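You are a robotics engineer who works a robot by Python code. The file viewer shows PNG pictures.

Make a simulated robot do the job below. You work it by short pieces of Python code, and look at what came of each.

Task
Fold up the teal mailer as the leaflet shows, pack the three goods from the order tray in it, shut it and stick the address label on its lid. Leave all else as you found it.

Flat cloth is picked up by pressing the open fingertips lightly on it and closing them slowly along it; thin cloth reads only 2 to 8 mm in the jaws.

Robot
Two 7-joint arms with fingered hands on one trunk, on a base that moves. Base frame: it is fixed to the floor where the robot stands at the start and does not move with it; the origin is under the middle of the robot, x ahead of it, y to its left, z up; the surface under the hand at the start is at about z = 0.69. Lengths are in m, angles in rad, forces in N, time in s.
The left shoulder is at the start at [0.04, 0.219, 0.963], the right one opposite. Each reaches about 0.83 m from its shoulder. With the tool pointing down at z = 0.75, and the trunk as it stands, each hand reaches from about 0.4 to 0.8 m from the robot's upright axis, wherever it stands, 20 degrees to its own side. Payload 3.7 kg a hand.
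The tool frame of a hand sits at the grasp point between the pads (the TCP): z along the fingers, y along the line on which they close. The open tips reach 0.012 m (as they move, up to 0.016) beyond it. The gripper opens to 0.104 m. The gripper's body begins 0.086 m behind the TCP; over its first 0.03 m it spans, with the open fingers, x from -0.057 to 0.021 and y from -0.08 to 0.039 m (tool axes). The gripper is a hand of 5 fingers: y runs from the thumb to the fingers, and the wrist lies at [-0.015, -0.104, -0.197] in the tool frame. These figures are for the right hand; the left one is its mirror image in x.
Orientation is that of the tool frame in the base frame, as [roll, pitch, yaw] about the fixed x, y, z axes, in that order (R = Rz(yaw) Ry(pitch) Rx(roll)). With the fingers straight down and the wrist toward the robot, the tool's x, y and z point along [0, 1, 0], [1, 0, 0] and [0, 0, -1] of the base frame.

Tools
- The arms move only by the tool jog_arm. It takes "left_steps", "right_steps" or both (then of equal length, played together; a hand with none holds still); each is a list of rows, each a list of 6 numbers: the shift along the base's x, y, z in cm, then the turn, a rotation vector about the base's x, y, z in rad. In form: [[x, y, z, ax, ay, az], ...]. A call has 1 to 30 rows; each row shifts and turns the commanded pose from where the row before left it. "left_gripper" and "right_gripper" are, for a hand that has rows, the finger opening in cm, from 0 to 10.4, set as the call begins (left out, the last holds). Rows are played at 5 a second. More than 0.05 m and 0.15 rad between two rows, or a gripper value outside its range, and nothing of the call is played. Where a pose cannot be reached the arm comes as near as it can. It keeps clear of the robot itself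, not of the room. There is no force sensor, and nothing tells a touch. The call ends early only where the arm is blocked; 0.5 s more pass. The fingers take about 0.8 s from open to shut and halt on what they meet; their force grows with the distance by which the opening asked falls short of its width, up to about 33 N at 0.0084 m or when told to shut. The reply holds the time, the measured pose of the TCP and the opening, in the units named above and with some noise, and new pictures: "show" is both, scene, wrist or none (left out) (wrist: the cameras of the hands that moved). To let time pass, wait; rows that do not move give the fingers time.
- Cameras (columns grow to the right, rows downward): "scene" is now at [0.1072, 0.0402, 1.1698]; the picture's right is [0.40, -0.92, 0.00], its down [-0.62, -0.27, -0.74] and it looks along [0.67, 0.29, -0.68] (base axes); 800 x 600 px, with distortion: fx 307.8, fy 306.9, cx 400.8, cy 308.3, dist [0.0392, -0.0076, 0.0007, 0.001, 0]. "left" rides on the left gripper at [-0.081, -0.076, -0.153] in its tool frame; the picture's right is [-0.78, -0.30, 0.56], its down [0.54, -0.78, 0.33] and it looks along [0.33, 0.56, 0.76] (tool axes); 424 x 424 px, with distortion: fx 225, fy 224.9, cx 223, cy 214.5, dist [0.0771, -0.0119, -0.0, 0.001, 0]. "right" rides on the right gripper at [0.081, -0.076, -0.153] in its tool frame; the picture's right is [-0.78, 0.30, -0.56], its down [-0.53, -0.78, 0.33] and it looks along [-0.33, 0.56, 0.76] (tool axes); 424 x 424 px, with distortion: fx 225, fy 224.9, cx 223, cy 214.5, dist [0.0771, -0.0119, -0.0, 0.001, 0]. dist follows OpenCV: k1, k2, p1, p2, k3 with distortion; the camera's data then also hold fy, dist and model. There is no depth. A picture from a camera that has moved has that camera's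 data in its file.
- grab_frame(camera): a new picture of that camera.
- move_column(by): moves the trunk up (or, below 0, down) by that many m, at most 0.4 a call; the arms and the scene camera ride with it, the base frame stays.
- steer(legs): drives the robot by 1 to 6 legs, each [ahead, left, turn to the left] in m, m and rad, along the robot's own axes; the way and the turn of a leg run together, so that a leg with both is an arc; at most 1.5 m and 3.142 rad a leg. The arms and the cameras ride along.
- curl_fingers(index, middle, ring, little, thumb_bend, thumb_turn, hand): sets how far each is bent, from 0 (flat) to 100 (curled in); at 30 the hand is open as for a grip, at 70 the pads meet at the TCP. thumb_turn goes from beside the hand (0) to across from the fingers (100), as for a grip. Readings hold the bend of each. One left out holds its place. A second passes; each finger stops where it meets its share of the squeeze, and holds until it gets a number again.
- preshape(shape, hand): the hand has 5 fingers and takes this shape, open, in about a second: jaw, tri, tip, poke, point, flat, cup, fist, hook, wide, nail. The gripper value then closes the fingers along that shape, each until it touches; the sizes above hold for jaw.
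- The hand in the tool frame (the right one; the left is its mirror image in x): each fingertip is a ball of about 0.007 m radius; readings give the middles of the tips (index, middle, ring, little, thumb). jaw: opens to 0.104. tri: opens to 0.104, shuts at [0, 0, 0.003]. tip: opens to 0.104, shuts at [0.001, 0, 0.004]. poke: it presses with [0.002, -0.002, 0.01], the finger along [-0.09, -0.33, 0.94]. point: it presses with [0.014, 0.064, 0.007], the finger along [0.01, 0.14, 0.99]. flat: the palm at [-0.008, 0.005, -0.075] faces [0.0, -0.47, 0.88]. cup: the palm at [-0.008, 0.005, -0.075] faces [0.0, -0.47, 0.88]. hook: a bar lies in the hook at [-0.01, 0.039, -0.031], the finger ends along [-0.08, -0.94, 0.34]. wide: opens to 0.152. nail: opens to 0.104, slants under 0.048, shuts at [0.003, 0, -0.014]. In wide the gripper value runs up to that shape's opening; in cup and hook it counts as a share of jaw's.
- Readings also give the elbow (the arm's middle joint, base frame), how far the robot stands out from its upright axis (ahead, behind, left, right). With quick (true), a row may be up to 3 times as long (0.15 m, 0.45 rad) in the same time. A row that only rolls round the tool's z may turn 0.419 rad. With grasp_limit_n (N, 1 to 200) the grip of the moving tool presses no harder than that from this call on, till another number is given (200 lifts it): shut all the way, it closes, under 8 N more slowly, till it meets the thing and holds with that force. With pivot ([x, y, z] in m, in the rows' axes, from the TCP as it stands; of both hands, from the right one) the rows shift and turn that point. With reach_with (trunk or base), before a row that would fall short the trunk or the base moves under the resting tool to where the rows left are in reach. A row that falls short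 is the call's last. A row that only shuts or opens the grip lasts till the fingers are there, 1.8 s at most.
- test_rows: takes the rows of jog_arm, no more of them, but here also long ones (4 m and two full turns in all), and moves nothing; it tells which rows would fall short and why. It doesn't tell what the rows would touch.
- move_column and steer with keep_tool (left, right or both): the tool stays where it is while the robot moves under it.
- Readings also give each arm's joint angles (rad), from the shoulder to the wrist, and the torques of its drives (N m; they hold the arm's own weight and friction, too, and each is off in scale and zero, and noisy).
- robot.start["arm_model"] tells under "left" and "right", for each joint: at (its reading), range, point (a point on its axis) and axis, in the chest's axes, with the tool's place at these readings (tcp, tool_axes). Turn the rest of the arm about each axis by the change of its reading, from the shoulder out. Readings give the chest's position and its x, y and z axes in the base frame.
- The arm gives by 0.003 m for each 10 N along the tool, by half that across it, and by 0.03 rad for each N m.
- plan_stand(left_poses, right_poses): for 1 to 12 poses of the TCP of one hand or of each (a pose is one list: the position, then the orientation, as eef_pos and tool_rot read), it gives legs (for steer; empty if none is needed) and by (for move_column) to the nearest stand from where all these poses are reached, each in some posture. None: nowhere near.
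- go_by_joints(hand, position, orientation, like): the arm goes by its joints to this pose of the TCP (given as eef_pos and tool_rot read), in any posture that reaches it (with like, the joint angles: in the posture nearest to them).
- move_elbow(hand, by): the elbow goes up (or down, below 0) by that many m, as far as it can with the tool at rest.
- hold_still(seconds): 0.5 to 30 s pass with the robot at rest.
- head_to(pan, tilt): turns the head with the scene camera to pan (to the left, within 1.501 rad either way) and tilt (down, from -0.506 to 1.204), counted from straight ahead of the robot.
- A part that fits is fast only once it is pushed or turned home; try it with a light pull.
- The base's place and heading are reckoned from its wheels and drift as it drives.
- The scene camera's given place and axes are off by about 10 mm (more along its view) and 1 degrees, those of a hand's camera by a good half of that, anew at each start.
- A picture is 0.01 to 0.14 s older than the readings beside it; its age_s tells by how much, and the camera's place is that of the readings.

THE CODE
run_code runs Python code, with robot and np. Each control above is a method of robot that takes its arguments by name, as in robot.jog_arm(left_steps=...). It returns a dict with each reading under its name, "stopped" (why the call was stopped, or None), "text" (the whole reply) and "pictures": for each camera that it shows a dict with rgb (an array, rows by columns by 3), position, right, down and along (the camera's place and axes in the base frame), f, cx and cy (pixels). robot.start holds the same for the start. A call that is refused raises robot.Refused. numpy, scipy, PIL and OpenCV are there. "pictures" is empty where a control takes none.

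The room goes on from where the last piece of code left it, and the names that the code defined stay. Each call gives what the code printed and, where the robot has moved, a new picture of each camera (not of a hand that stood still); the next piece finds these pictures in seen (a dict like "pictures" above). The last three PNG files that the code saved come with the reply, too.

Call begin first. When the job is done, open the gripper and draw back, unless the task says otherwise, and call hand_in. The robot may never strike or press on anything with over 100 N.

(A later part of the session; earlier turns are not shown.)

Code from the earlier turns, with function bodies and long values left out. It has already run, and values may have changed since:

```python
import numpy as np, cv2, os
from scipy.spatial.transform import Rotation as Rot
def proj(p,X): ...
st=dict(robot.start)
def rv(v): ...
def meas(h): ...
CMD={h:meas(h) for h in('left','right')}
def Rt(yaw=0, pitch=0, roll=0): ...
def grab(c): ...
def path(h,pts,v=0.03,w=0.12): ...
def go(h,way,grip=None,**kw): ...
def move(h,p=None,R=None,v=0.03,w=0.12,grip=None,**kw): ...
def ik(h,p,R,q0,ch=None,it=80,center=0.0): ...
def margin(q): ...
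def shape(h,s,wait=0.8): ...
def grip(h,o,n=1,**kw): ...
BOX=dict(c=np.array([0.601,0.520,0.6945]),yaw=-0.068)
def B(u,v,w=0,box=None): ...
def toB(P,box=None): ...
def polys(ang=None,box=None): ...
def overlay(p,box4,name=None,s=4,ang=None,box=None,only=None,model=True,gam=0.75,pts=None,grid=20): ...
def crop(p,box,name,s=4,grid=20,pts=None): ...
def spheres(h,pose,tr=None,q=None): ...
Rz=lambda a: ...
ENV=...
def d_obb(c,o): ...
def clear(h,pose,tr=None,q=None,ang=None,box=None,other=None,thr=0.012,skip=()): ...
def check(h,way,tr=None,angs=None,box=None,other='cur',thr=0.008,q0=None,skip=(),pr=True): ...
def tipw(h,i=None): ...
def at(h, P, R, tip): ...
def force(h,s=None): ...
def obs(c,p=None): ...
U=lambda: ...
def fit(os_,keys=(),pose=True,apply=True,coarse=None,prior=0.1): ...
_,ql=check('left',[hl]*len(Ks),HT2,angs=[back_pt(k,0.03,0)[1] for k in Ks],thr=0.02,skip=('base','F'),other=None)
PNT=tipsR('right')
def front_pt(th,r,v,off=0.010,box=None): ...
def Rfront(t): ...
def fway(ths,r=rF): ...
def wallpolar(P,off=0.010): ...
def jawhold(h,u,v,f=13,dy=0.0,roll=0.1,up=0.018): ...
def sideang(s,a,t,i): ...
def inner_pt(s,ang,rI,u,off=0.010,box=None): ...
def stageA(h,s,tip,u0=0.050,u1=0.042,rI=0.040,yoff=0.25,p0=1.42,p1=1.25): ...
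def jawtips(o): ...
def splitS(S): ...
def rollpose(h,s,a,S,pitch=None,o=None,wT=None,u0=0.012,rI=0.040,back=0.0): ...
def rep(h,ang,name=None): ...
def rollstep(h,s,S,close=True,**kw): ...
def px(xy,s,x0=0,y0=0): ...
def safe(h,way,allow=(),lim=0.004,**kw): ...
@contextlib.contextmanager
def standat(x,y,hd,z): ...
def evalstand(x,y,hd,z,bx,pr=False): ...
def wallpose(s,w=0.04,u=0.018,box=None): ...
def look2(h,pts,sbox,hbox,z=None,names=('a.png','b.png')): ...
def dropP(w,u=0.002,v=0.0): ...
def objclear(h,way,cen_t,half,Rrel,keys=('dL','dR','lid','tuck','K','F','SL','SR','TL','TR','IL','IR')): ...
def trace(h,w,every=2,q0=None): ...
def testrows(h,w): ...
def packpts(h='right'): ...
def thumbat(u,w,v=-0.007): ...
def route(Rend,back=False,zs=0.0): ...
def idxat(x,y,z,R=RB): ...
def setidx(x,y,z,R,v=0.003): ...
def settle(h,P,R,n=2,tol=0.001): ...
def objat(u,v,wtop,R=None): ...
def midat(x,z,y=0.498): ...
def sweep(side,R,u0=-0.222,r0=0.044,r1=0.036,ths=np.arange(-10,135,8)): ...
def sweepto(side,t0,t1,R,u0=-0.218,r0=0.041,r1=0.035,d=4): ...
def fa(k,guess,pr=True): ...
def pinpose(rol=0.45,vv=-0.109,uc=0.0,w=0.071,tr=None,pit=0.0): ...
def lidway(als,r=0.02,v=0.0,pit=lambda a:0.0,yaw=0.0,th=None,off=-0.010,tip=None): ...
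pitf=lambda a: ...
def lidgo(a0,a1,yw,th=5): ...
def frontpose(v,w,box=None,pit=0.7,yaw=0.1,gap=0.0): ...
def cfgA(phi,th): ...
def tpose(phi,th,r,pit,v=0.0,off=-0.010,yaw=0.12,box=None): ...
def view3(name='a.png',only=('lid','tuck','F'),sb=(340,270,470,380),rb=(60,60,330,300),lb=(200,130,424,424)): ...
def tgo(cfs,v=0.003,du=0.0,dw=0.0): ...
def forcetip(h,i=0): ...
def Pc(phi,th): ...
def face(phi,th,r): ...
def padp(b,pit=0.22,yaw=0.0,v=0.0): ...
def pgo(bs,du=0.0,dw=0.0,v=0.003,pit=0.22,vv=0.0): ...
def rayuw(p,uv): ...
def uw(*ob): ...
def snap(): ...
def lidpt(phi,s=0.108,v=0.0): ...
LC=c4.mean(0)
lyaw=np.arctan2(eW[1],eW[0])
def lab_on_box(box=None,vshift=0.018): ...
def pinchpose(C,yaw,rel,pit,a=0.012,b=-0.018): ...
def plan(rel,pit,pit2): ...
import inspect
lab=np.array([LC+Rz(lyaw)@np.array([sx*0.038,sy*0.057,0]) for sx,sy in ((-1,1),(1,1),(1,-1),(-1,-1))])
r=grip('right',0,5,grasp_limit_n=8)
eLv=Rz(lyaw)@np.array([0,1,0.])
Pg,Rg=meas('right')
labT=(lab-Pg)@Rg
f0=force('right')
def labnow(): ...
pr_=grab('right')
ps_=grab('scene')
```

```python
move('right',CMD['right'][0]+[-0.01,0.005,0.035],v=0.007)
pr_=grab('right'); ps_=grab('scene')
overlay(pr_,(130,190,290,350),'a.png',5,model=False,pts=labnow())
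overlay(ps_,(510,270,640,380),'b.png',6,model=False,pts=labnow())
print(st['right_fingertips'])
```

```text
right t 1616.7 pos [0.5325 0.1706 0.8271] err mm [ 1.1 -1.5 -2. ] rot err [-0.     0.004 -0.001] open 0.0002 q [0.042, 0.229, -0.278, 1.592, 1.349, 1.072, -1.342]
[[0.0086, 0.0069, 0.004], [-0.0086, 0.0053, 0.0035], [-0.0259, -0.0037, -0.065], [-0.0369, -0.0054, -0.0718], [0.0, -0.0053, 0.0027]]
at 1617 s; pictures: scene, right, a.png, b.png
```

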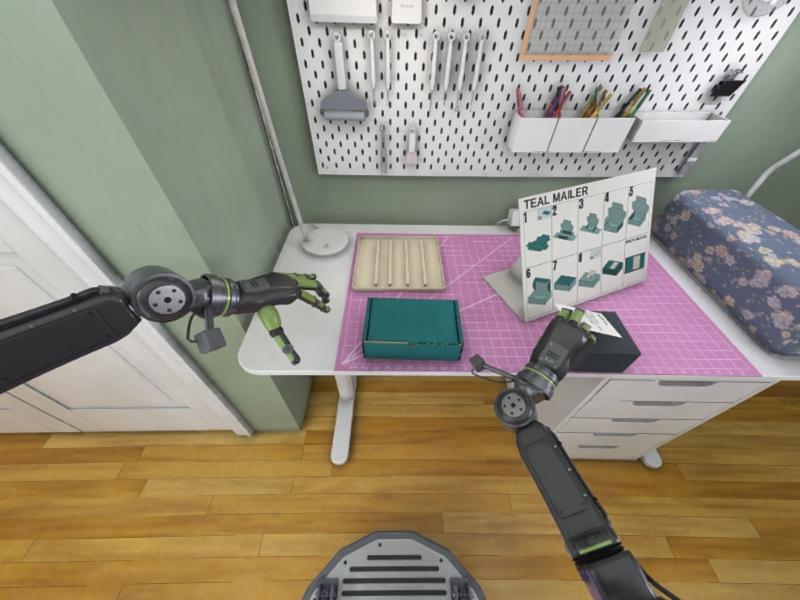

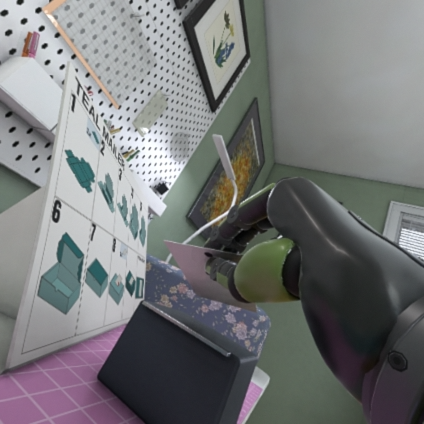

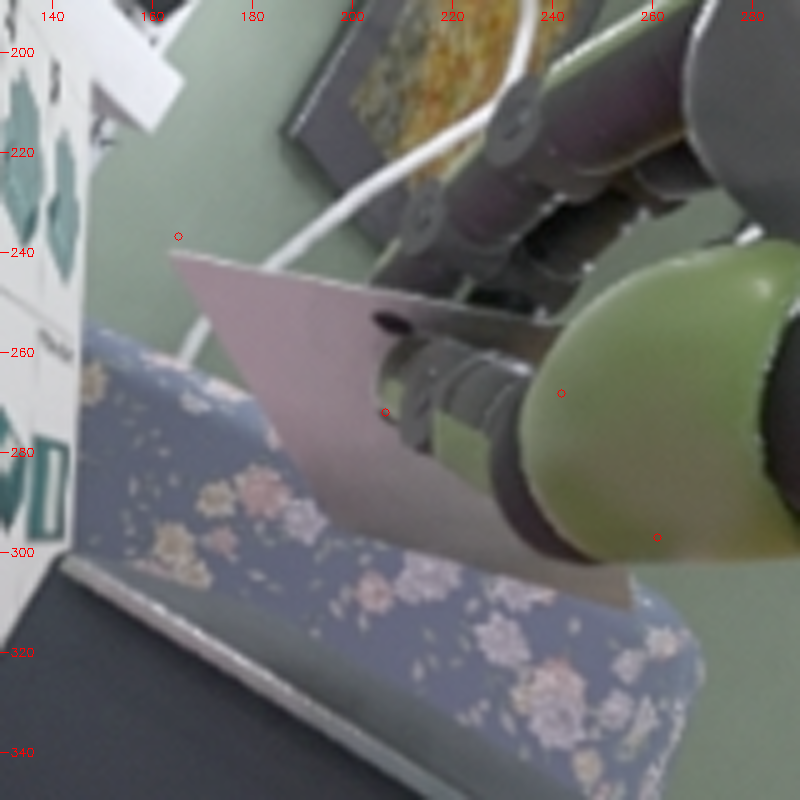

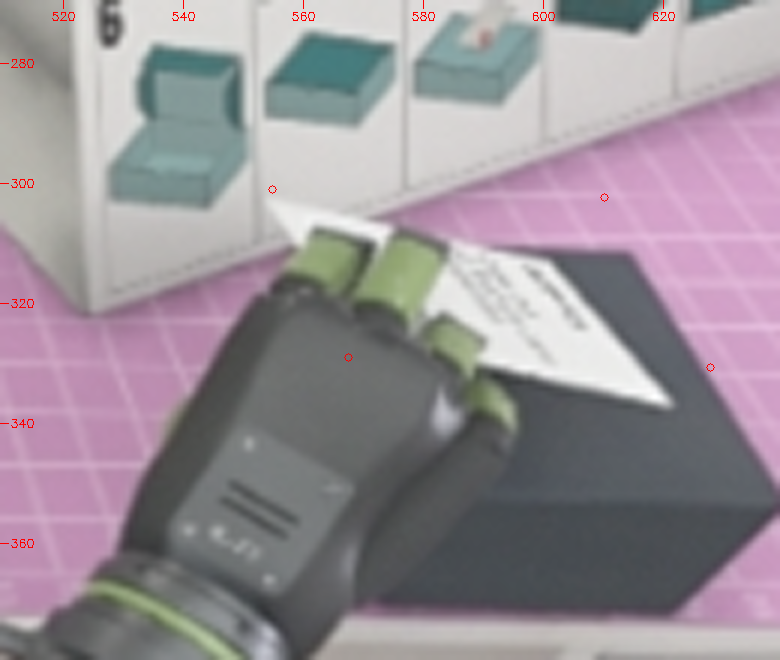

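```python
from scipy.optimize import least_squares
LCOR=np.array([[sx*0.038,sy*0.057,0] for sx,sy in ((-1,1),(1,1),(1,-1),(-1,-1))])
def fitlab(obs_,C0,R0,reg=0.0):
    def res(x):
        R=rv(x[3:])@R0; X=C0+x[:3]+LCOR@R.T; out=[]
        for p,d in obs_:
            uv=proj(p,X)
            for k,v in d.items(): out+=list(uv[k]-np.array(v))
        return np.array(out+list(reg*x[:3]*1000))
    s=least_squares(res,np.zeros(6)); return C0+s.x[:3],rv(s.x[3:])@R0,s.fun
c=lambda x,y,o,s:(o[0]+x/s-0.5,o[1]+y/s-0.5)
o1=(130,190);o2=(510,270)
Cl,Rlb,f=fitlab([(pr_,{1:c(168,252,o1,5),2:c(330,522,o1,5),3:c(631,610,o1,5)}),(ps_,{1:c(265,198,o2,6),2:c(552,260,o2,6),3:c(676,407,o2,6)})],labnow().mean(0),Rz(lyaw))
print(Cl,np.degrees(Rot.from_matrix(Rlb).as_euler('xyz')),np.round(f,1))
P,R=meas('right'); CT=R.T@(Cl-P); RT=R.T@Rlb
print(CT,RT)
for i in (0,1,2,3,4): print(i,np.round(Rlb.T@(tipw('right',i)-Cl)*1000,1))
labT=CT+LCOR@RT.T
print(labnow())
```

```text
[0.5395 0.1266 0.8153] [13.6901  9.673  -4.8768] [ 0.   0.1  0.2  0.1  0.2  0.3  0.1 -0.1 -0.3 -0.3 -0.1 -0.8 -0.   0.
 -0. ]
[-0.0242 -0.0021  0.0392] [[ 0.6758  0.7343 -0.0634]
 [ 0.0192  0.0685  0.9975]
 [ 0.7368 -0.6753  0.0322]]
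0 [-3.6 48.5  5.8]
1 [-15.6  36.1   5.2]
2 [-78.   69.   -4.8]
3 [-90.4  65.4  -6.1]
4 [-10.6  42.2  -5.9]
[[0.5091 0.1847 0.835 ]
 [0.5837 0.1784 0.8222]
 [0.5698 0.0684 0.7956]
 [0.4952 0.0748 0.8084]]
at 1617 s; pictures: none, as the robot has not moved
```

```python
print({k:np.round(np.array(v).max(0)-np.array(v).min(0),3).tolist() for k,v in polys().items() if k in('lid','base')})
print(np.round(toB(polys()['lid'])*1000,1) if True else '')
def Rxm(t): return rv(np.array([t,0,0]))
def placepose(t,h=0.0,vs=0.018,us=0.0,roll=0.0):
    C2,y2=lab_on_box(vshift=vs); C2=C2+U()*us
    E=C2+Rz(y2)@np.array([0,-0.057,0])+[0,0,h]
    Rl_=Rz(y2)@Rxm(t)@rv(np.array([0,roll,0])); Cc=E+Rl_@np.array([0,0.057,0])
    R=Rl_@RT.T; return Cc-R@CT,R
ENVl=ENV.pop('label')
trn=np.array(st['right_fingertips'])
for t in (10,14,18,22):
    P,R=placepose(np.radians(t)); q,e=ik('right',P,R,np.array(st['right_joint angles']),it=60,center=0.1)
    print(t,np.round(P,3),np.round(q,2),round(margin(q),2),round(e,4),{k:round(d*1000) for k,d in clear('right',(P,R),trn,q,thr=0.015).items()}, 'toolz',np.round(R[:,2],2),'toolx',np.round(R[:,0],2))
```

```text
{'base': [0.156, 0.228, 0.0], 'lid': [0.149, 0.209, 0.002]}
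[[-65.   98.5  63.8]
 [ 64.5  98.5  61.5]
 [ 64.5 -98.5  61.5]
 [-65.  -98.5  63.8]]
10 [0.572 0.448 0.776] [ 0.5   0.44 -1.09  1.01  0.56  1.12  0.29] 0.85 0.0 {'flange~desk': 13, 'ring~F': 12, 'ringT~F': 11, 'lit~F': 13, 'litT~F': 10, 'thb~F': -9, 'thbT~F': 7, 'ring~lid': 9, 'ringT~lid': 9, 'lit~lid': 8, 'litT~lid': 8, 'thb~lid': -7, 'thbT~lid': -4, 'ring~tuck': 10, 'ringT~tuck': 10, 'lit~tuck': 11, 'litT~tuck': 11, 'thb~tuck': -7, 'thbT~tuck': 2, 'ringT~eFL': 15, 'lit~eFL': 10, 'litT~eFL': 10, 'ringT~SL': 13, 'lit~SL': 8, 'litT~SL': 7, 'ring~TL': 13, 'ringT~TL': 10, 'lit~TL': 5, 'litT~TL': 6, 'ring~IL': 13, 'ringT~IL': 10, 'lit~IL': 5, 'litT~IL': 6, 'ring~dL': 13, 'ringT~dL': 13, 'lit~dL': 8, 'litT~dL': 8} toolz [ 0.74  0.66 -0.09] toolx [-0.66  0.75  0.07]
14 [0.574 0.448 0.783] [ 0.49  0.49 -1.09  1.12  0.62  1.01  0.28] 0.9 0.0 {'thb~F': -2, 'thbT~F': 11, 'thb~lid': 1, 'thbT~lid': 4, 'thb~tuck': 1, 'thbT~tuck': 8, 'lit~SL': 15, 'lit~TL': 13, 'litT~TL': 14, 'lit~IL': 13, 'litT~IL': 14} toolz [ 0.74  0.66 -0.13] toolx [-0.65  0.75  0.12]
18 [0.576 0.448 0.79 ] [ 0.49  0.54 -1.09  1.22  0.68  0.91  0.28] 0.94 0.0 {'thb~F': 5, 'thb~lid': 9, 'thbT~lid': 12, 'thb~tuck': 9, 'thbT~tuck': 15} toolz [ 0.72  0.67 -0.18] toolx [-0.64  0.75  0.17]
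22 [0.578 0.448 0.797] [ 0.5   0.58 -1.09  1.3   0.74  0.81  0.27] 0.98 0.0 {'thb~F': 14} toolz [ 0.71  0.67 -0.22] toolx [-0.63  0.74  0.22]
at 1617 s; pictures: none, as the robot has not moved
```

```python
TT=np.radians(17)
Pp,Rp=placepose(TT,h=0.03)
P0,R0=CMD['right']
mid=(np.array([0.515,0.29,0.84]),Rz(0.45)@R0)
w=path('right',[mid,(Pp+[0,0,0.01],Rp),(Pp,Rp)],v=0.015,w=0.07)
safe('right',w,tr=trn,thr=0.03); trace('right',w,4)
mn={}
for P,R in w:
    X=P+labT@R.T
    for k,o in ENV.items():
        mn[k]=min(mn.get(k,9),d_obb(X,o).min())
print({k:round(v*1000) for k,v in mn.items() if v<0.08}); testrows('right',w)
```

```text
right n 25 margin 0.64 ikerr 0.0000 {}
0 [0.529 0.187 0.83 ] [ 0.01  0.24 -0.3   1.64  1.35  1.05 -1.34] m0.64 e0.000
4 [0.521 0.246 0.836] [-0.08  0.3  -0.39  1.77  1.33  0.95 -1.28] m0.70 e0.000
8 [0.519 0.3   0.839] [-0.1   0.38 -0.48  1.84  1.32  0.85 -1.18] m0.67 e0.000
12 [0.534 0.339 0.836] [-0.02  0.5  -0.58  1.8   1.26  0.75 -0.9 ] m0.71 e0.000
16 [0.549 0.379 0.834] [ 0.13  0.6  -0.73  1.7   1.13  0.71 -0.54] m0.81 e0.000
20 [0.564 0.418 0.831] [ 0.35  0.64 -0.95  1.54  0.93  0.75 -0.12] m0.97 e0.000
24 [0.575 0.448 0.818] [ 0.52  0.59 -1.12  1.33  0.76  0.87  0.21] m1.00 e0.000
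{'printer': 33, 'bar': 35}
every row is in reach
at 1617 s; pictures: scene
```

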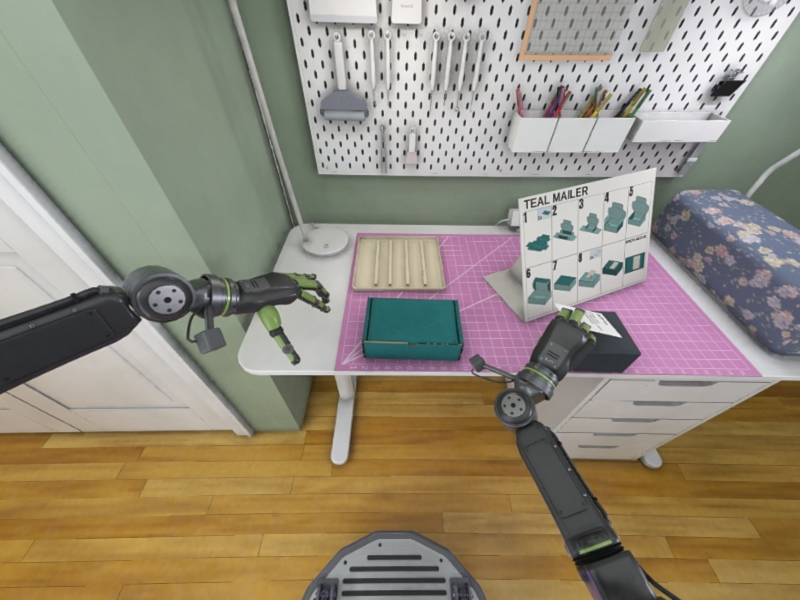

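```python
ps0=grab('scene'); o0=obs('scene',ps0)
r=go('right',w)
pr_=grab('right'); ps_=grab('scene')
overlay(pr_,(100,180,320,400),'a.png',4,only=['lid'],pts=labnow())
overlay(ps_,(350,270,490,380),'b.png',6,only=['lid'],pts=labnow())
overlay(ps0,(350,270,490,380),'c.png',6,only=['lid'])
```

```text
right t 1622.1 pos [0.5772 0.4472 0.8161] err mm [ 2.  -0.7 -2.4] rot err [-0.006 -0.002 -0.005] open 0.0002 q [0.534, 0.593, -1.138, 1.316, 0.771, 0.876, 0.204]
at 1622 s; pictures: scene, right, a.png, b.png, c.png
```

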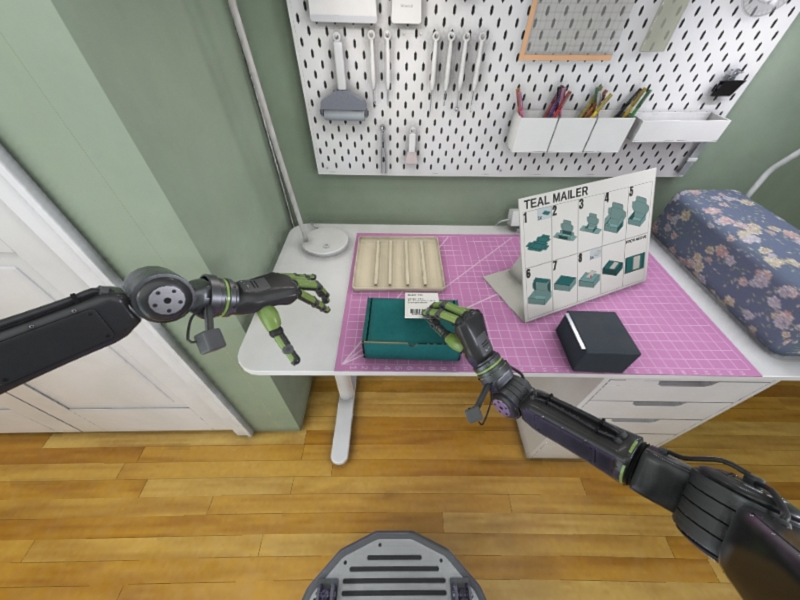

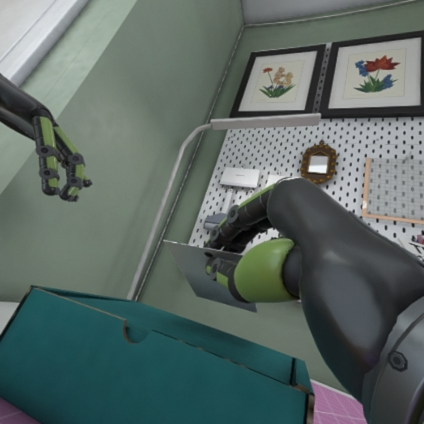

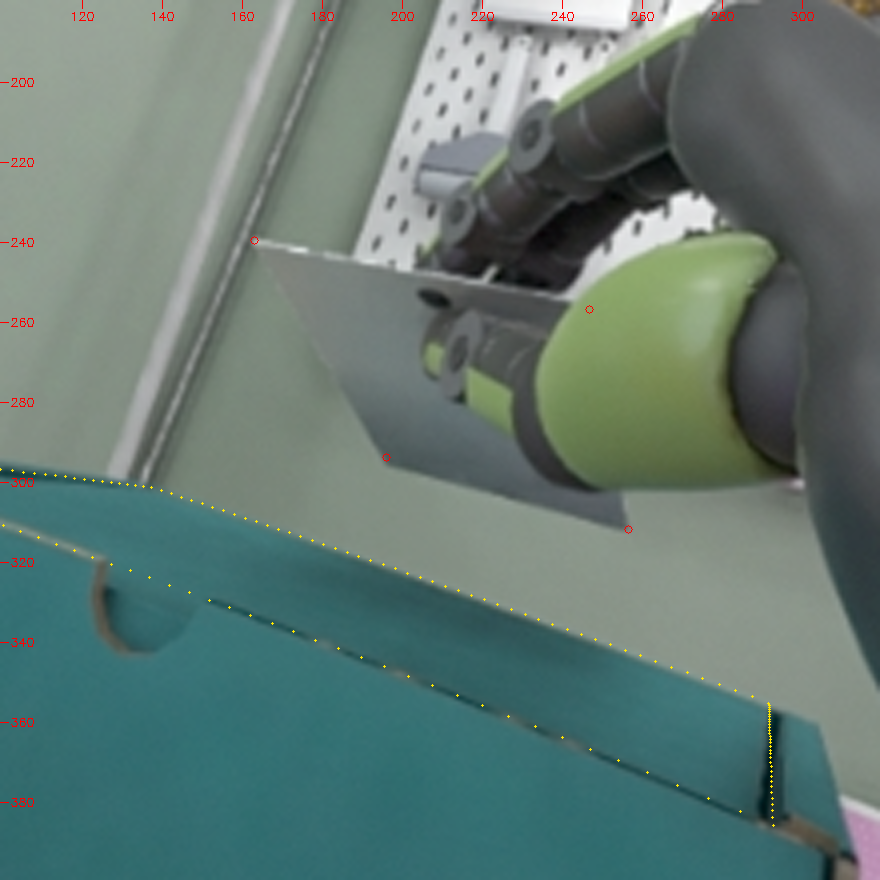

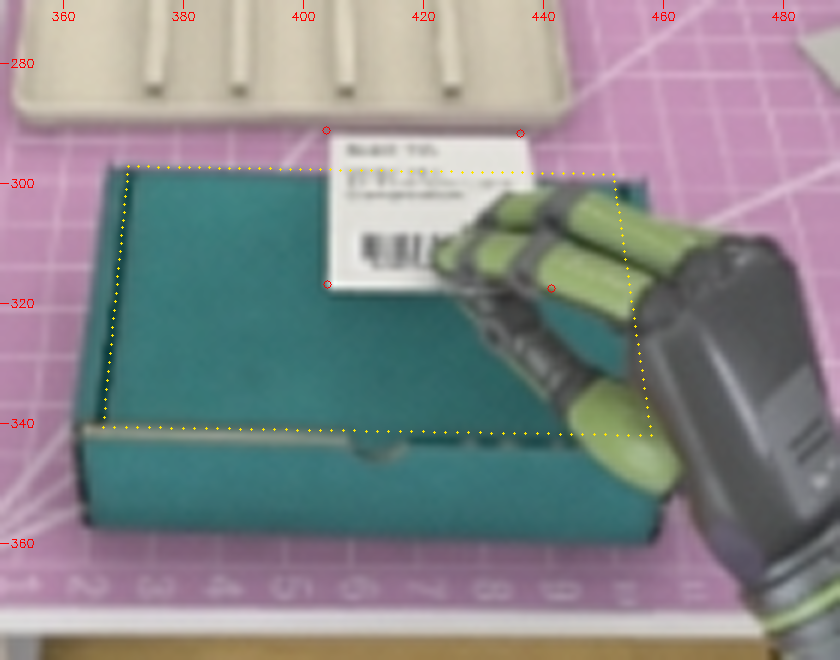

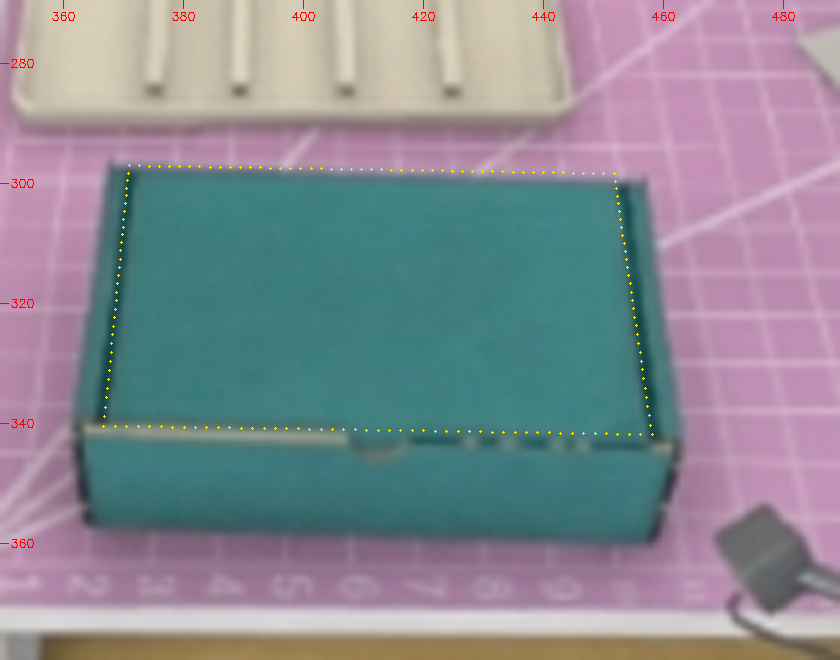

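```python
shape('left','point',1.0); print(st['left_fingertips'])
RL=Rt(-1.3,0.25)
PL=at('left',B(-0.044,0.012,0.0645+0.06),RL,PNT[0])
wl=path('left',[(PL[0]+[0,0.06,0.01],RL),PL],v=0.025,w=0.1)
safe('left',wl,tr=PNT,thr=0.04); trace('left',wl,3)
# final press pose vs right hand at final pose
PLf=at('left',B(-0.044,0.012,0.0645+0.008),RL,PNT[0]); Pf=placepose(TT,h=0.0)
qr,_=ik('right',*Pf,np.array(st['right_joint angles']),it=40,center=0.1); ql,_=ik('left',*PLf,np.array(st['left_joint angles']),it=60,center=0.1)
print(np.round(ql,2),margin(ql),{k:round(d*1000) for k,d in clear('left',PLf,PNT,ql,other=spheres('right',Pf,trn,qr),thr=0.04).items() if 'OTHER' in k or 'desk' in k or 'tray' in k or 'lid' in k})
```

```text
[[-0.0144, 0.0624, 0.0001], [0.0089, -0.0064, -0.0567], [0.0247, -0.0094, -0.0632], [0.0372, -0.0097, -0.0659], [-0.0179, 0.0311, -0.0274]]
left n 20 margin 0.02 ikerr 0.2166 {'wrist~desk': (-67, 19), 'flange~desk': (-48, 19), 'wrist~tray': (-47, 18), 'flange~tray': (-47, 18), 'cam~desk': (-38, 19), 'thb~TR': (-7, 15), 'thb~IR': (-7, 15), 'thb~K': (-7, 15), 'thb~SR': (-7, 15), 'thb~lid': (-7, 15), 'thb~dR': (-6, 15), 'thb~eKR': (-4, 15), 'cam~tray': (2, 19), 'thbT~lid': (2, 19), 'thbT~K': (3, 19), 'palm~tray': (4, 19), 'wrist~wall': (13, 9), 'mid~K': (14, 15), 'mid~lid': (14, 15), 'midT~K': (15, 15), 'midT~lid': (15, 15), 'mid~TR': (16, 14), 'mid~IR': (16, 14), 'mid~dR': (17, 14), 'midT~SR': (17, 14), 'midT~TR': (17, 14), 'midT~IR': (17, 14), 'midT~dR': (17, 14), 'mid~SR': (18, 14), 'palm~SR': (19, 17), 'palm~desk': (20, 19), 'mid~eKR': (20, 14), 'midT~eKR': (20, 14), 'ring~SR': (21, 14), 'ringT~SR': (22, 14), 'palm~K': (22, 17), 'ring~K': (22, 14), 'ring~lid': (22, 14), 'palm~lid': (22, 18), 'ring~TR': (23, 13), 'palm~TR': (23, 17), 'ring~IR': (23, 14), 'ringT~K':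 (23, 14), 'ringT~lid': (23, 14), 'ringT~TR': (23, 13), 'ringT~IR': (23, 14), 'palm~IR': (23, 17), 'palm~eKR': (24, 17), 'ring~dR': (24, 14), 'thbT~dR': (24, 15), 'ringT~dR': (24, 14), 'thbT~IR': (25, 15), 'thbT~TR': (25, 15), 'palm~dR': (25, 17), 'ring~eKR': (25, 14), 'ringT~eKR': (25, 14), 'thbT~SR': (29, 15), 'lit~SR': (30, 13), 'litT~SR': (30, 13), 'cam~SR': (31, 19), 'cam~base': (31, 19), 'thbT~eKR': (31, 15), 'thb~tray': (32, 19), 'lit~TR': (32, 13), 'lit~K': (32, 13), 'flange~wall': (32, 9), 'litT~TR': (32, 13), 'litT~K': (32, 13), 'lit~IR': (34, 13), 'cam~K': (34, 19), 'lit~lid': (34, 13), 'litT~IR': (34, 13), 'lit~eKR': (34, 13), 'litT~lid': (34, 13), 'cam~eKR': (34, 19), 'litT~eKR': (35, 13), 'lit~dR': (35, 13), 'litT~dR': (35, 13), 'idx~K': (37, 19), 'idx~lid': (37, 19), 'thb~desk': (38, 19)}
Traceback (most recent call last):
  File "code261", line 5, in <module>
    safe('left',wl,tr=PNT,thr=0.04); trace('left',wl,3)
    ~~~~^^^^^^^^^^^^^^^^^^^^^^^^^^^
  File "code132", line 23, in safe
    if bad: raise Short('collision predicted %s'%bad)
            ^^^^^^^^^^^^^^^^^^^^^^^^^^^^^^^^^^^^^^^^^
Short: collision predicted {'wrist~desk': -67, 'thb~SR': -7, 'thb~TR': -7, 'flange~desk': -48, 'thb~lid': -7, 'thbT~lid': 2, 'thb~eKR': -4, 'thb~IR': -7, 'thb~dR': -6, 'cam~desk': -38, 'thb~K': -7, 'wrist~tray': -47, 'flange~tray': -47, 'palm~tray': 4, 'thbT~K': 3, 'cam~tray': 2}
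at 1624 s; pictures: scene, left
```

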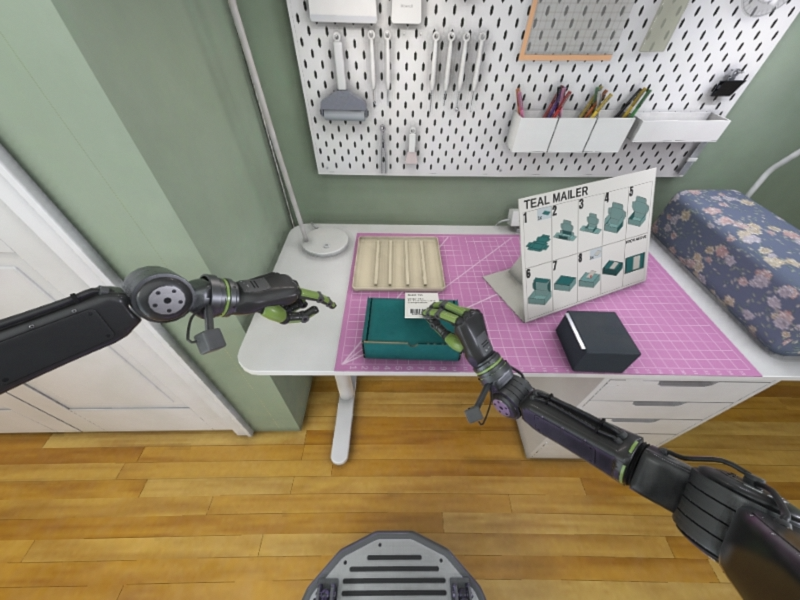

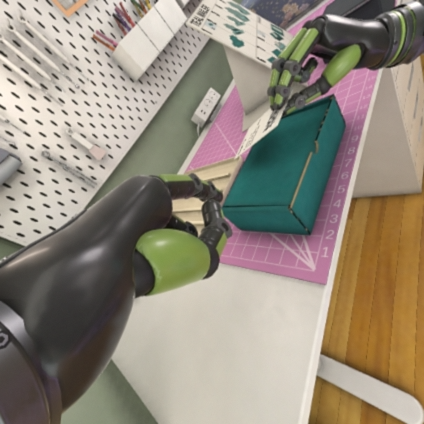

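```python
import dis, types
mine=set('lab uv pr_ ps_ eLv Pg Rg labT f0 LCOR c o1 o2 Cl Rlb f P R CT RT Rxm ENVl trn TT Pp Rp P0 R0 mid w mn X RL PL wl o0 ps0 o k t q e r fn i'.split())
def gl(code):
    s={x.argval for x in dis.get_instructions(code) if x.opname=='LOAD_GLOBAL'}
    for k_ in code.co_consts:
        if isinstance(k_,types.CodeType): s|=gl(k_)
    return s
for n_,v_ in list(globals().items()):
    if isinstance(v_,types.FunctionType) and v_.__globals__ is globals():
        u_=gl(v_.__code__)&mine
        if u_: print(n_,u_)
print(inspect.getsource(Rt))
```

```text
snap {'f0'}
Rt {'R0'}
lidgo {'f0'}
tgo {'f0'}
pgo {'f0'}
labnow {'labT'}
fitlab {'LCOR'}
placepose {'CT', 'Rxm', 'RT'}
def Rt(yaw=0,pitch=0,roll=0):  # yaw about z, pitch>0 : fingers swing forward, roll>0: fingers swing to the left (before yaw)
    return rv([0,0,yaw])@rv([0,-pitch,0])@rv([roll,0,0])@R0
at 1624 s; pictures: none, as the robot has not moved
```

```python
R0=np.array([[0,1,0],[1,0,0],[0,0,-1.]])
print(np.abs(Rt(-1.0,0.3)-CMD['left'][1]).max())
RL=Rt(-1.3,0.25)
PL=at('left',B(-0.044,0.012,0.0645+0.07),RL,PNT[0])
wl=path('left',[(PL[0]+[0,0.06,0.005],RL),PL],v=0.025,w=0.1)
check('left',wl,tr=PNT,thr=0.04); trace('left',wl,3)
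PLf=at('left',B(-0.044,0.012,0.0645+0.008),RL,PNT[0]); Pf=placepose(TT,h=0.0)
qr,_=ik('right',*Pf,np.array(st['right_joint angles']),it=40,center=0.1); ql,_=ik('left',*PLf,np.array(st['left_joint angles']),it=60,center=0.1)
print(np.round(ql,2),margin(ql),{k:round(d*1000) for k,d in clear('left',PLf,PNT,ql,other=spheres('right',Pf,trn,qr),thr=0.04).items() if 'OTHER' in k or 'desk' in k or 'tray' in k or 'lid' in k})
```

```text
4.440892098500626e-16
left n 10 margin 0.72 ikerr 0.0000 {}
0 [0.574 0.683 0.837] [ 1.07  1.01 -1.26  1.75  1.65 -0.6  -0.44] m0.76 e0.000
3 [0.616 0.632 0.828] [ 1.08  0.75 -1.19  1.47  1.73 -0.76 -0.66] m1.05 e0.000
6 [0.658 0.58  0.819] [ 1.12  0.47 -1.11  1.07  1.78 -0.94 -0.92] m0.87 e0.000
9 [0.658 0.52  0.814] [ 1.13  0.32 -1.1   1.    1.68 -0.91 -0.85] m0.72 e0.000
[ 1.03  0.25 -1.05  0.85  1.68 -0.88 -1.03] 0.6501141604669878 {'idx~lid': 15, 'idxT~lid': 1, 'mid~lid': 19, 'midT~lid': 24, 'ring~lid': 23, 'ringT~lid': 29, 'lit~lid': 32, 'litT~lid': 35, 'thb~lid': 12, 'thbT~lid': 13}
at 1624 s; pictures: none, as the robot has not moved
```

```python
go('left',wl)
pl_=grab('left'); pr_=grab('right'); ps_=grab('scene')
overlay(pl_,(170,60,400,290),'a.png',4,only=['lid'],pts=labnow())
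```

```text
left t 1626.4 pos [0.6581 0.5201 0.8131] err mm [-0.2 -0.1 -0.5] rot err [ 0.003  0.001 -0.001] open 0.096 q [1.187, 0.347, -1.244, 1.004, 1.803, -0.84, -0.867]
at 1626 s; pictures: scene, left, a.png
```

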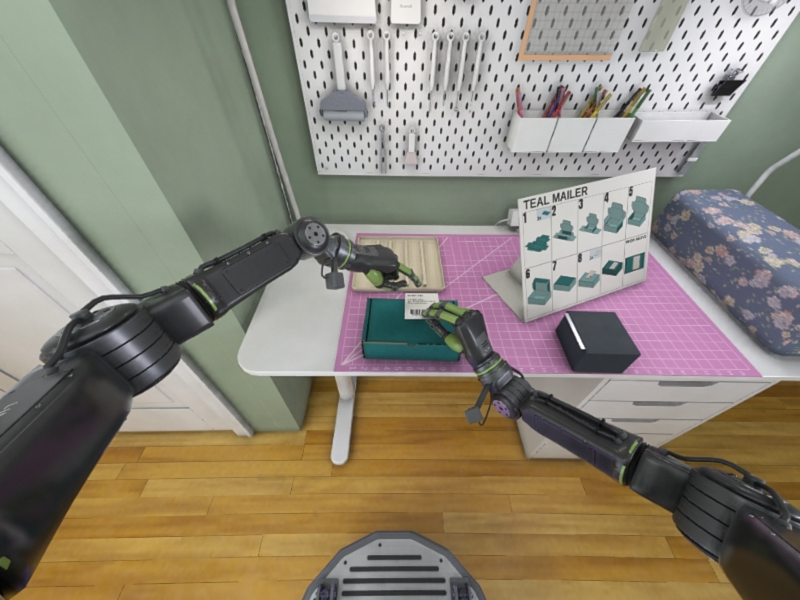

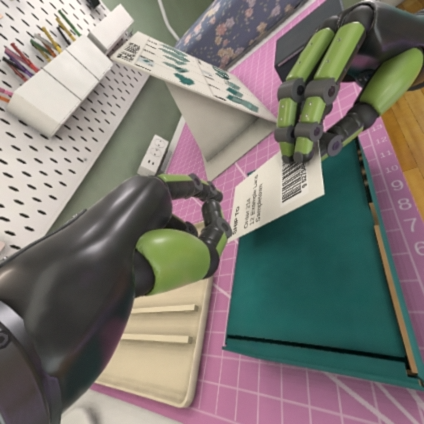

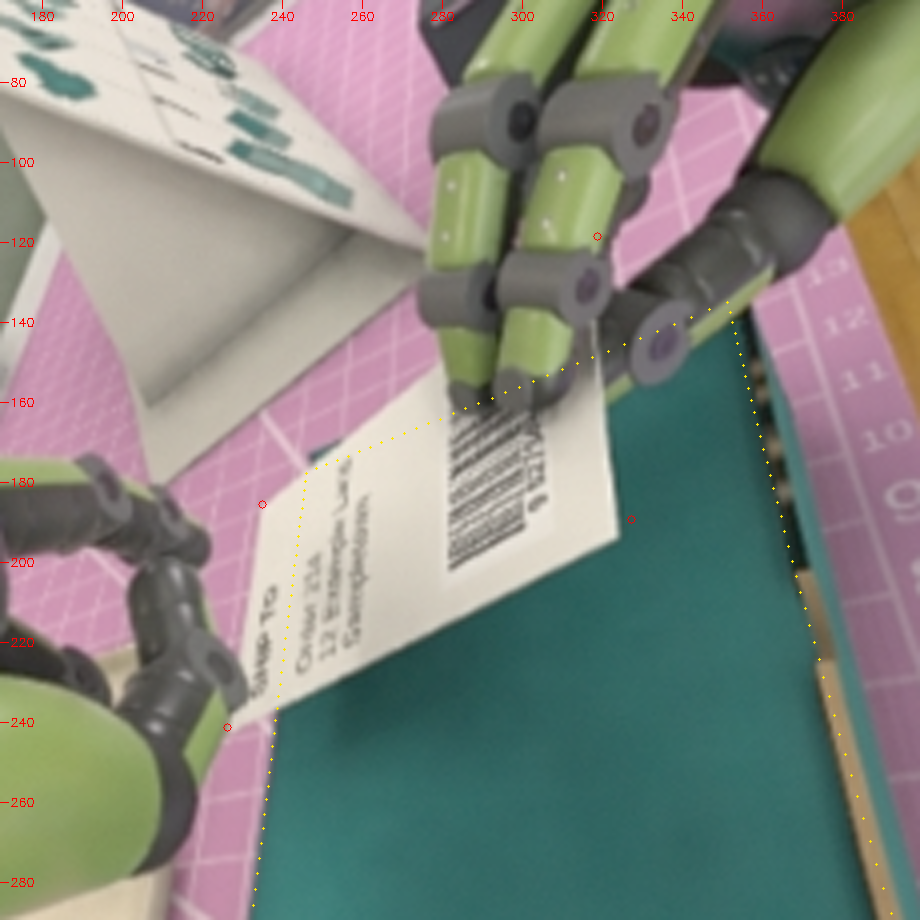

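```python
fit([obs('left',pl_),obs('right',pr_),o0],[],apply=False)
fit([obs('left',pl_)],[],apply=False)
fit([obs('right',pr_)],[],apply=False)
fit([o0],[],apply=False)
crop(pl_,(210,140,340,260),'a.png',7,20); crop(pr_,(150,225,270,325),'b.png',7,20); crop(ps_,(395,280,455,330),'c.png',14,10)
```

```text
fit 9552->9173 c [0.6198 0.4748 0.695 ] yaw 3.021 {}
fit 6507->5989 c [0.6203 0.4751 0.695 ] yaw 3.020 {}
fit 616->407 c [0.6164 0.4735 0.695 ] yaw 2.992 {}
fit 2428->2395 c [0.6168 0.4732 0.695 ] yaw 3.027 {}
at 1626 s; pictures: a.png, b.png, c.png
```

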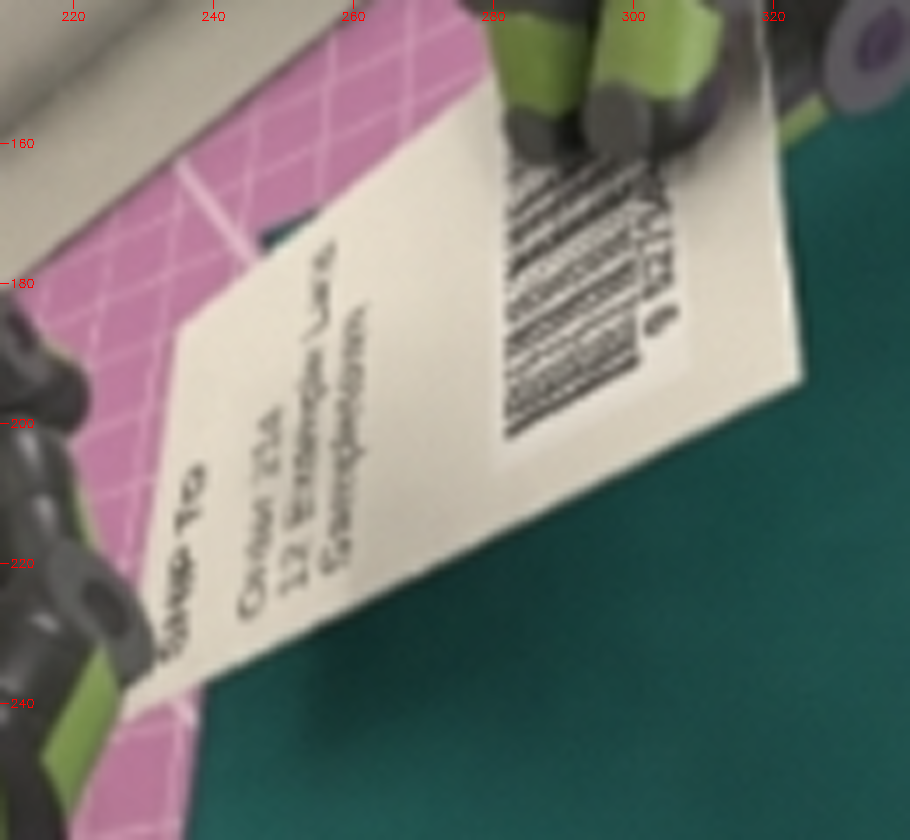

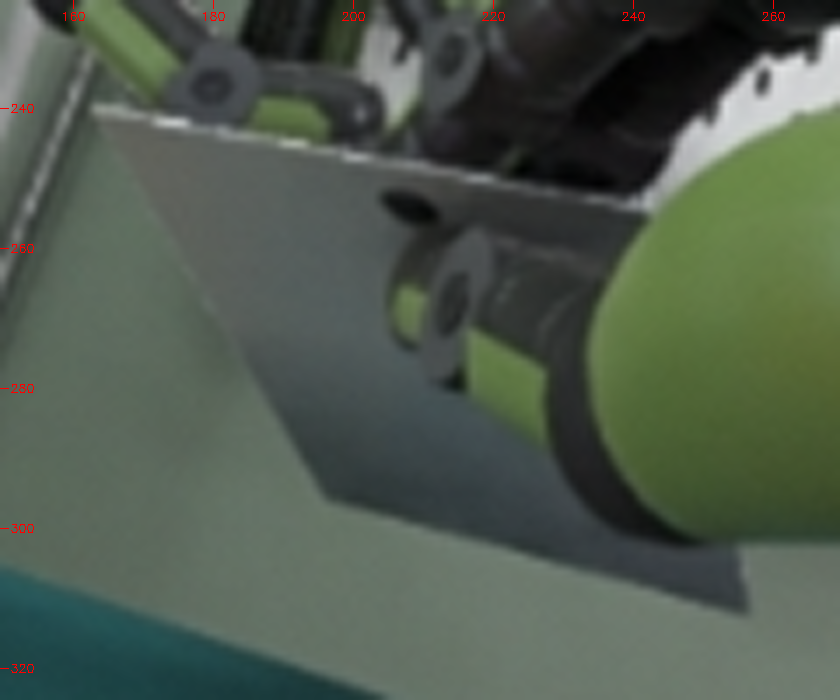

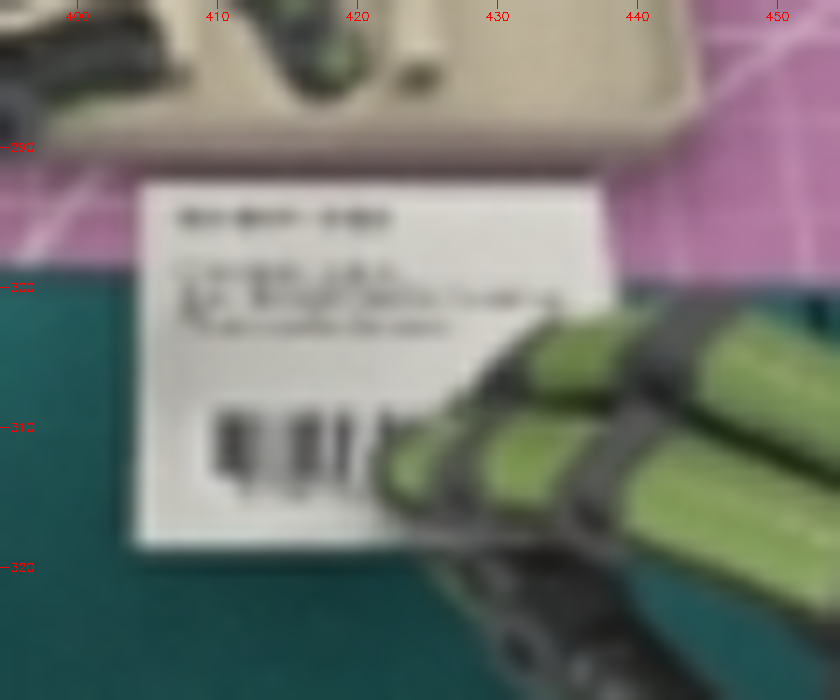

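```python
BOX.update(c=np.array([0.6188,0.4742,0.695]),yaw=3.023)
cc=lambda x,y,o,s:(o[0]+x/s-0.5,o[1]+y/s-0.5)
OB=[(pl_,np.array([0.0015,0.0009,0]),{1:cc(803,381,(210,140),7),3:cc(181,325,(210,140),7),2:cc(118,722,(210,140),7)}),
    (pr_,np.array([-0.001,-0.0005,0]),{1:cc(92,106,(150,225),7),2:cc(326,497,(150,225),7),3:cc(750,614,(150,225),7)}),
    (ps_,np.array([-0.002,-0.001,0]),{1:cc(134,548,(395,280),14),2:cc(139,184,(395,280),14),3:cc(601,183,(395,280),14)})]
Pm,Rm=meas('right'); Cm=Pm+Rm@CT; Rlm=Rm@RT
def fitl(OB,Cm,Rlm,free=True):
    def res(x):
        Rr_=rv(x[3:6])@Rlm; S=np.array([1+x[6],1+x[7],1]) if free else np.ones(3); Xs=Cm+x[:3]+(LCOR*S)@Rr_.T; out=[]
        for p,off,d in OB:
            uv=proj(p,Xs+off)
            for k,v in d.items(): out+=list(uv[k]-np.array(v))
        return np.array(out+list(x[6:]*0.5))
    s=least_squares(res,np.zeros(8)); x=s.x
    print('d',np.round(x[:3]*1000,1),'rot',np.round(np.degrees(x[3:6]),1),'size',np.round(np.array([76,114])*(1+x[6:]),1),'res',np.round(s.fun[:-2],1))
    return Cm+x[:3],rv(x[3:6])@Rlm,np.array([1+x[6],1+x[7],1])
for fr in (False,True):
    Cn,Rn,S=fitl(OB,Cm,Rlm,fr); print(np.round(toB(Cn+(LCOR*S)@Rn.T)*1000,1))
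```

```text
d [-0.1  0.7  0.2] rot [-1.   1.  -0.8] size [ 76. 114.] res [ 0.2 -0.5 -0.8  0.2 -0.5  0.2 -0.9 -0.1  0.1  0.3  0.7  0.3 -0.1 -0.6
  0.3  0.2 -0.3  0.6]
[[ 50.5  56.8 126.9]
 [ 50.3 -19.2 125. ]
 [-58.3 -17.9  90.2]
 [-58.   58.1  92.1]]
d [-0.3  0.8  0.2] rot [-0.9  0.8 -0.7] size [ 75.7 112.7] res [-0.1 -0.4 -0.4  0.1 -0.1 -0.1 -0.7  0.3 -0.1 -0.1  0.3 -0.   0.  -0.6
  0.3  0.3 -0.4  0.8]
[[ 50.1  56.8 126.5]
 [ 50.  -18.9 124.8]
 [-57.4 -18.   90.6]
 [-57.3  57.7  92.3]]
at 1626 s; pictures: none, as the robot has not moved
```

```python
Cn,Rn,S=fitl(OB,Cm,Rlm,False); CT=Rm.T@(Cn-Pm); RT=Rm.T@Rn; labT=CT+LCOR@RT.T
Pf=placepose(TT,h=0.005,vs=0.019,us=-0.0005)
print({k:round(d*1000) for k,d in clear('right',Pf,trn,np.array(st['right_joint angles']),thr=0.015).items()})
settle('right',*Pf); print(np.round(toB(labnow())*1000,1))
pl_=grab('left'); pr_=grab('right'); ps_=grab('scene')
overlay(pl_,(210,130,400,290),'a.png',5,only=['lid'],pts=labnow())
overlay(pr_,(130,210,310,350),'b.png',5,only=['lid'],pts=labnow())
overlay(ps_,(360,280,470,365),'c.png',8,only=['lid'],pts=labnow())
```

```text
d [-0.1  0.7  0.2] rot [-1.   1.  -0.8] size [ 76. 114.] res [ 0.2 -0.5 -0.8  0.2 -0.5  0.2 -0.9 -0.1  0.1  0.3  0.7  0.3 -0.1 -0.6
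  0.3  0.2 -0.3  0.6]
{'thb~F': 5, 'thb~lid': 8, 'thbT~lid': 14, 'thb~tuck': 8}
[[ 51.9  57.4 102.5]
 [ 51.8 -18.6 102. ]
 [-57.4 -18.1  69.1]
 [-57.2  57.9  69.5]]
at 1630 s; pictures: scene, right, a.png, b.png, c.png
```

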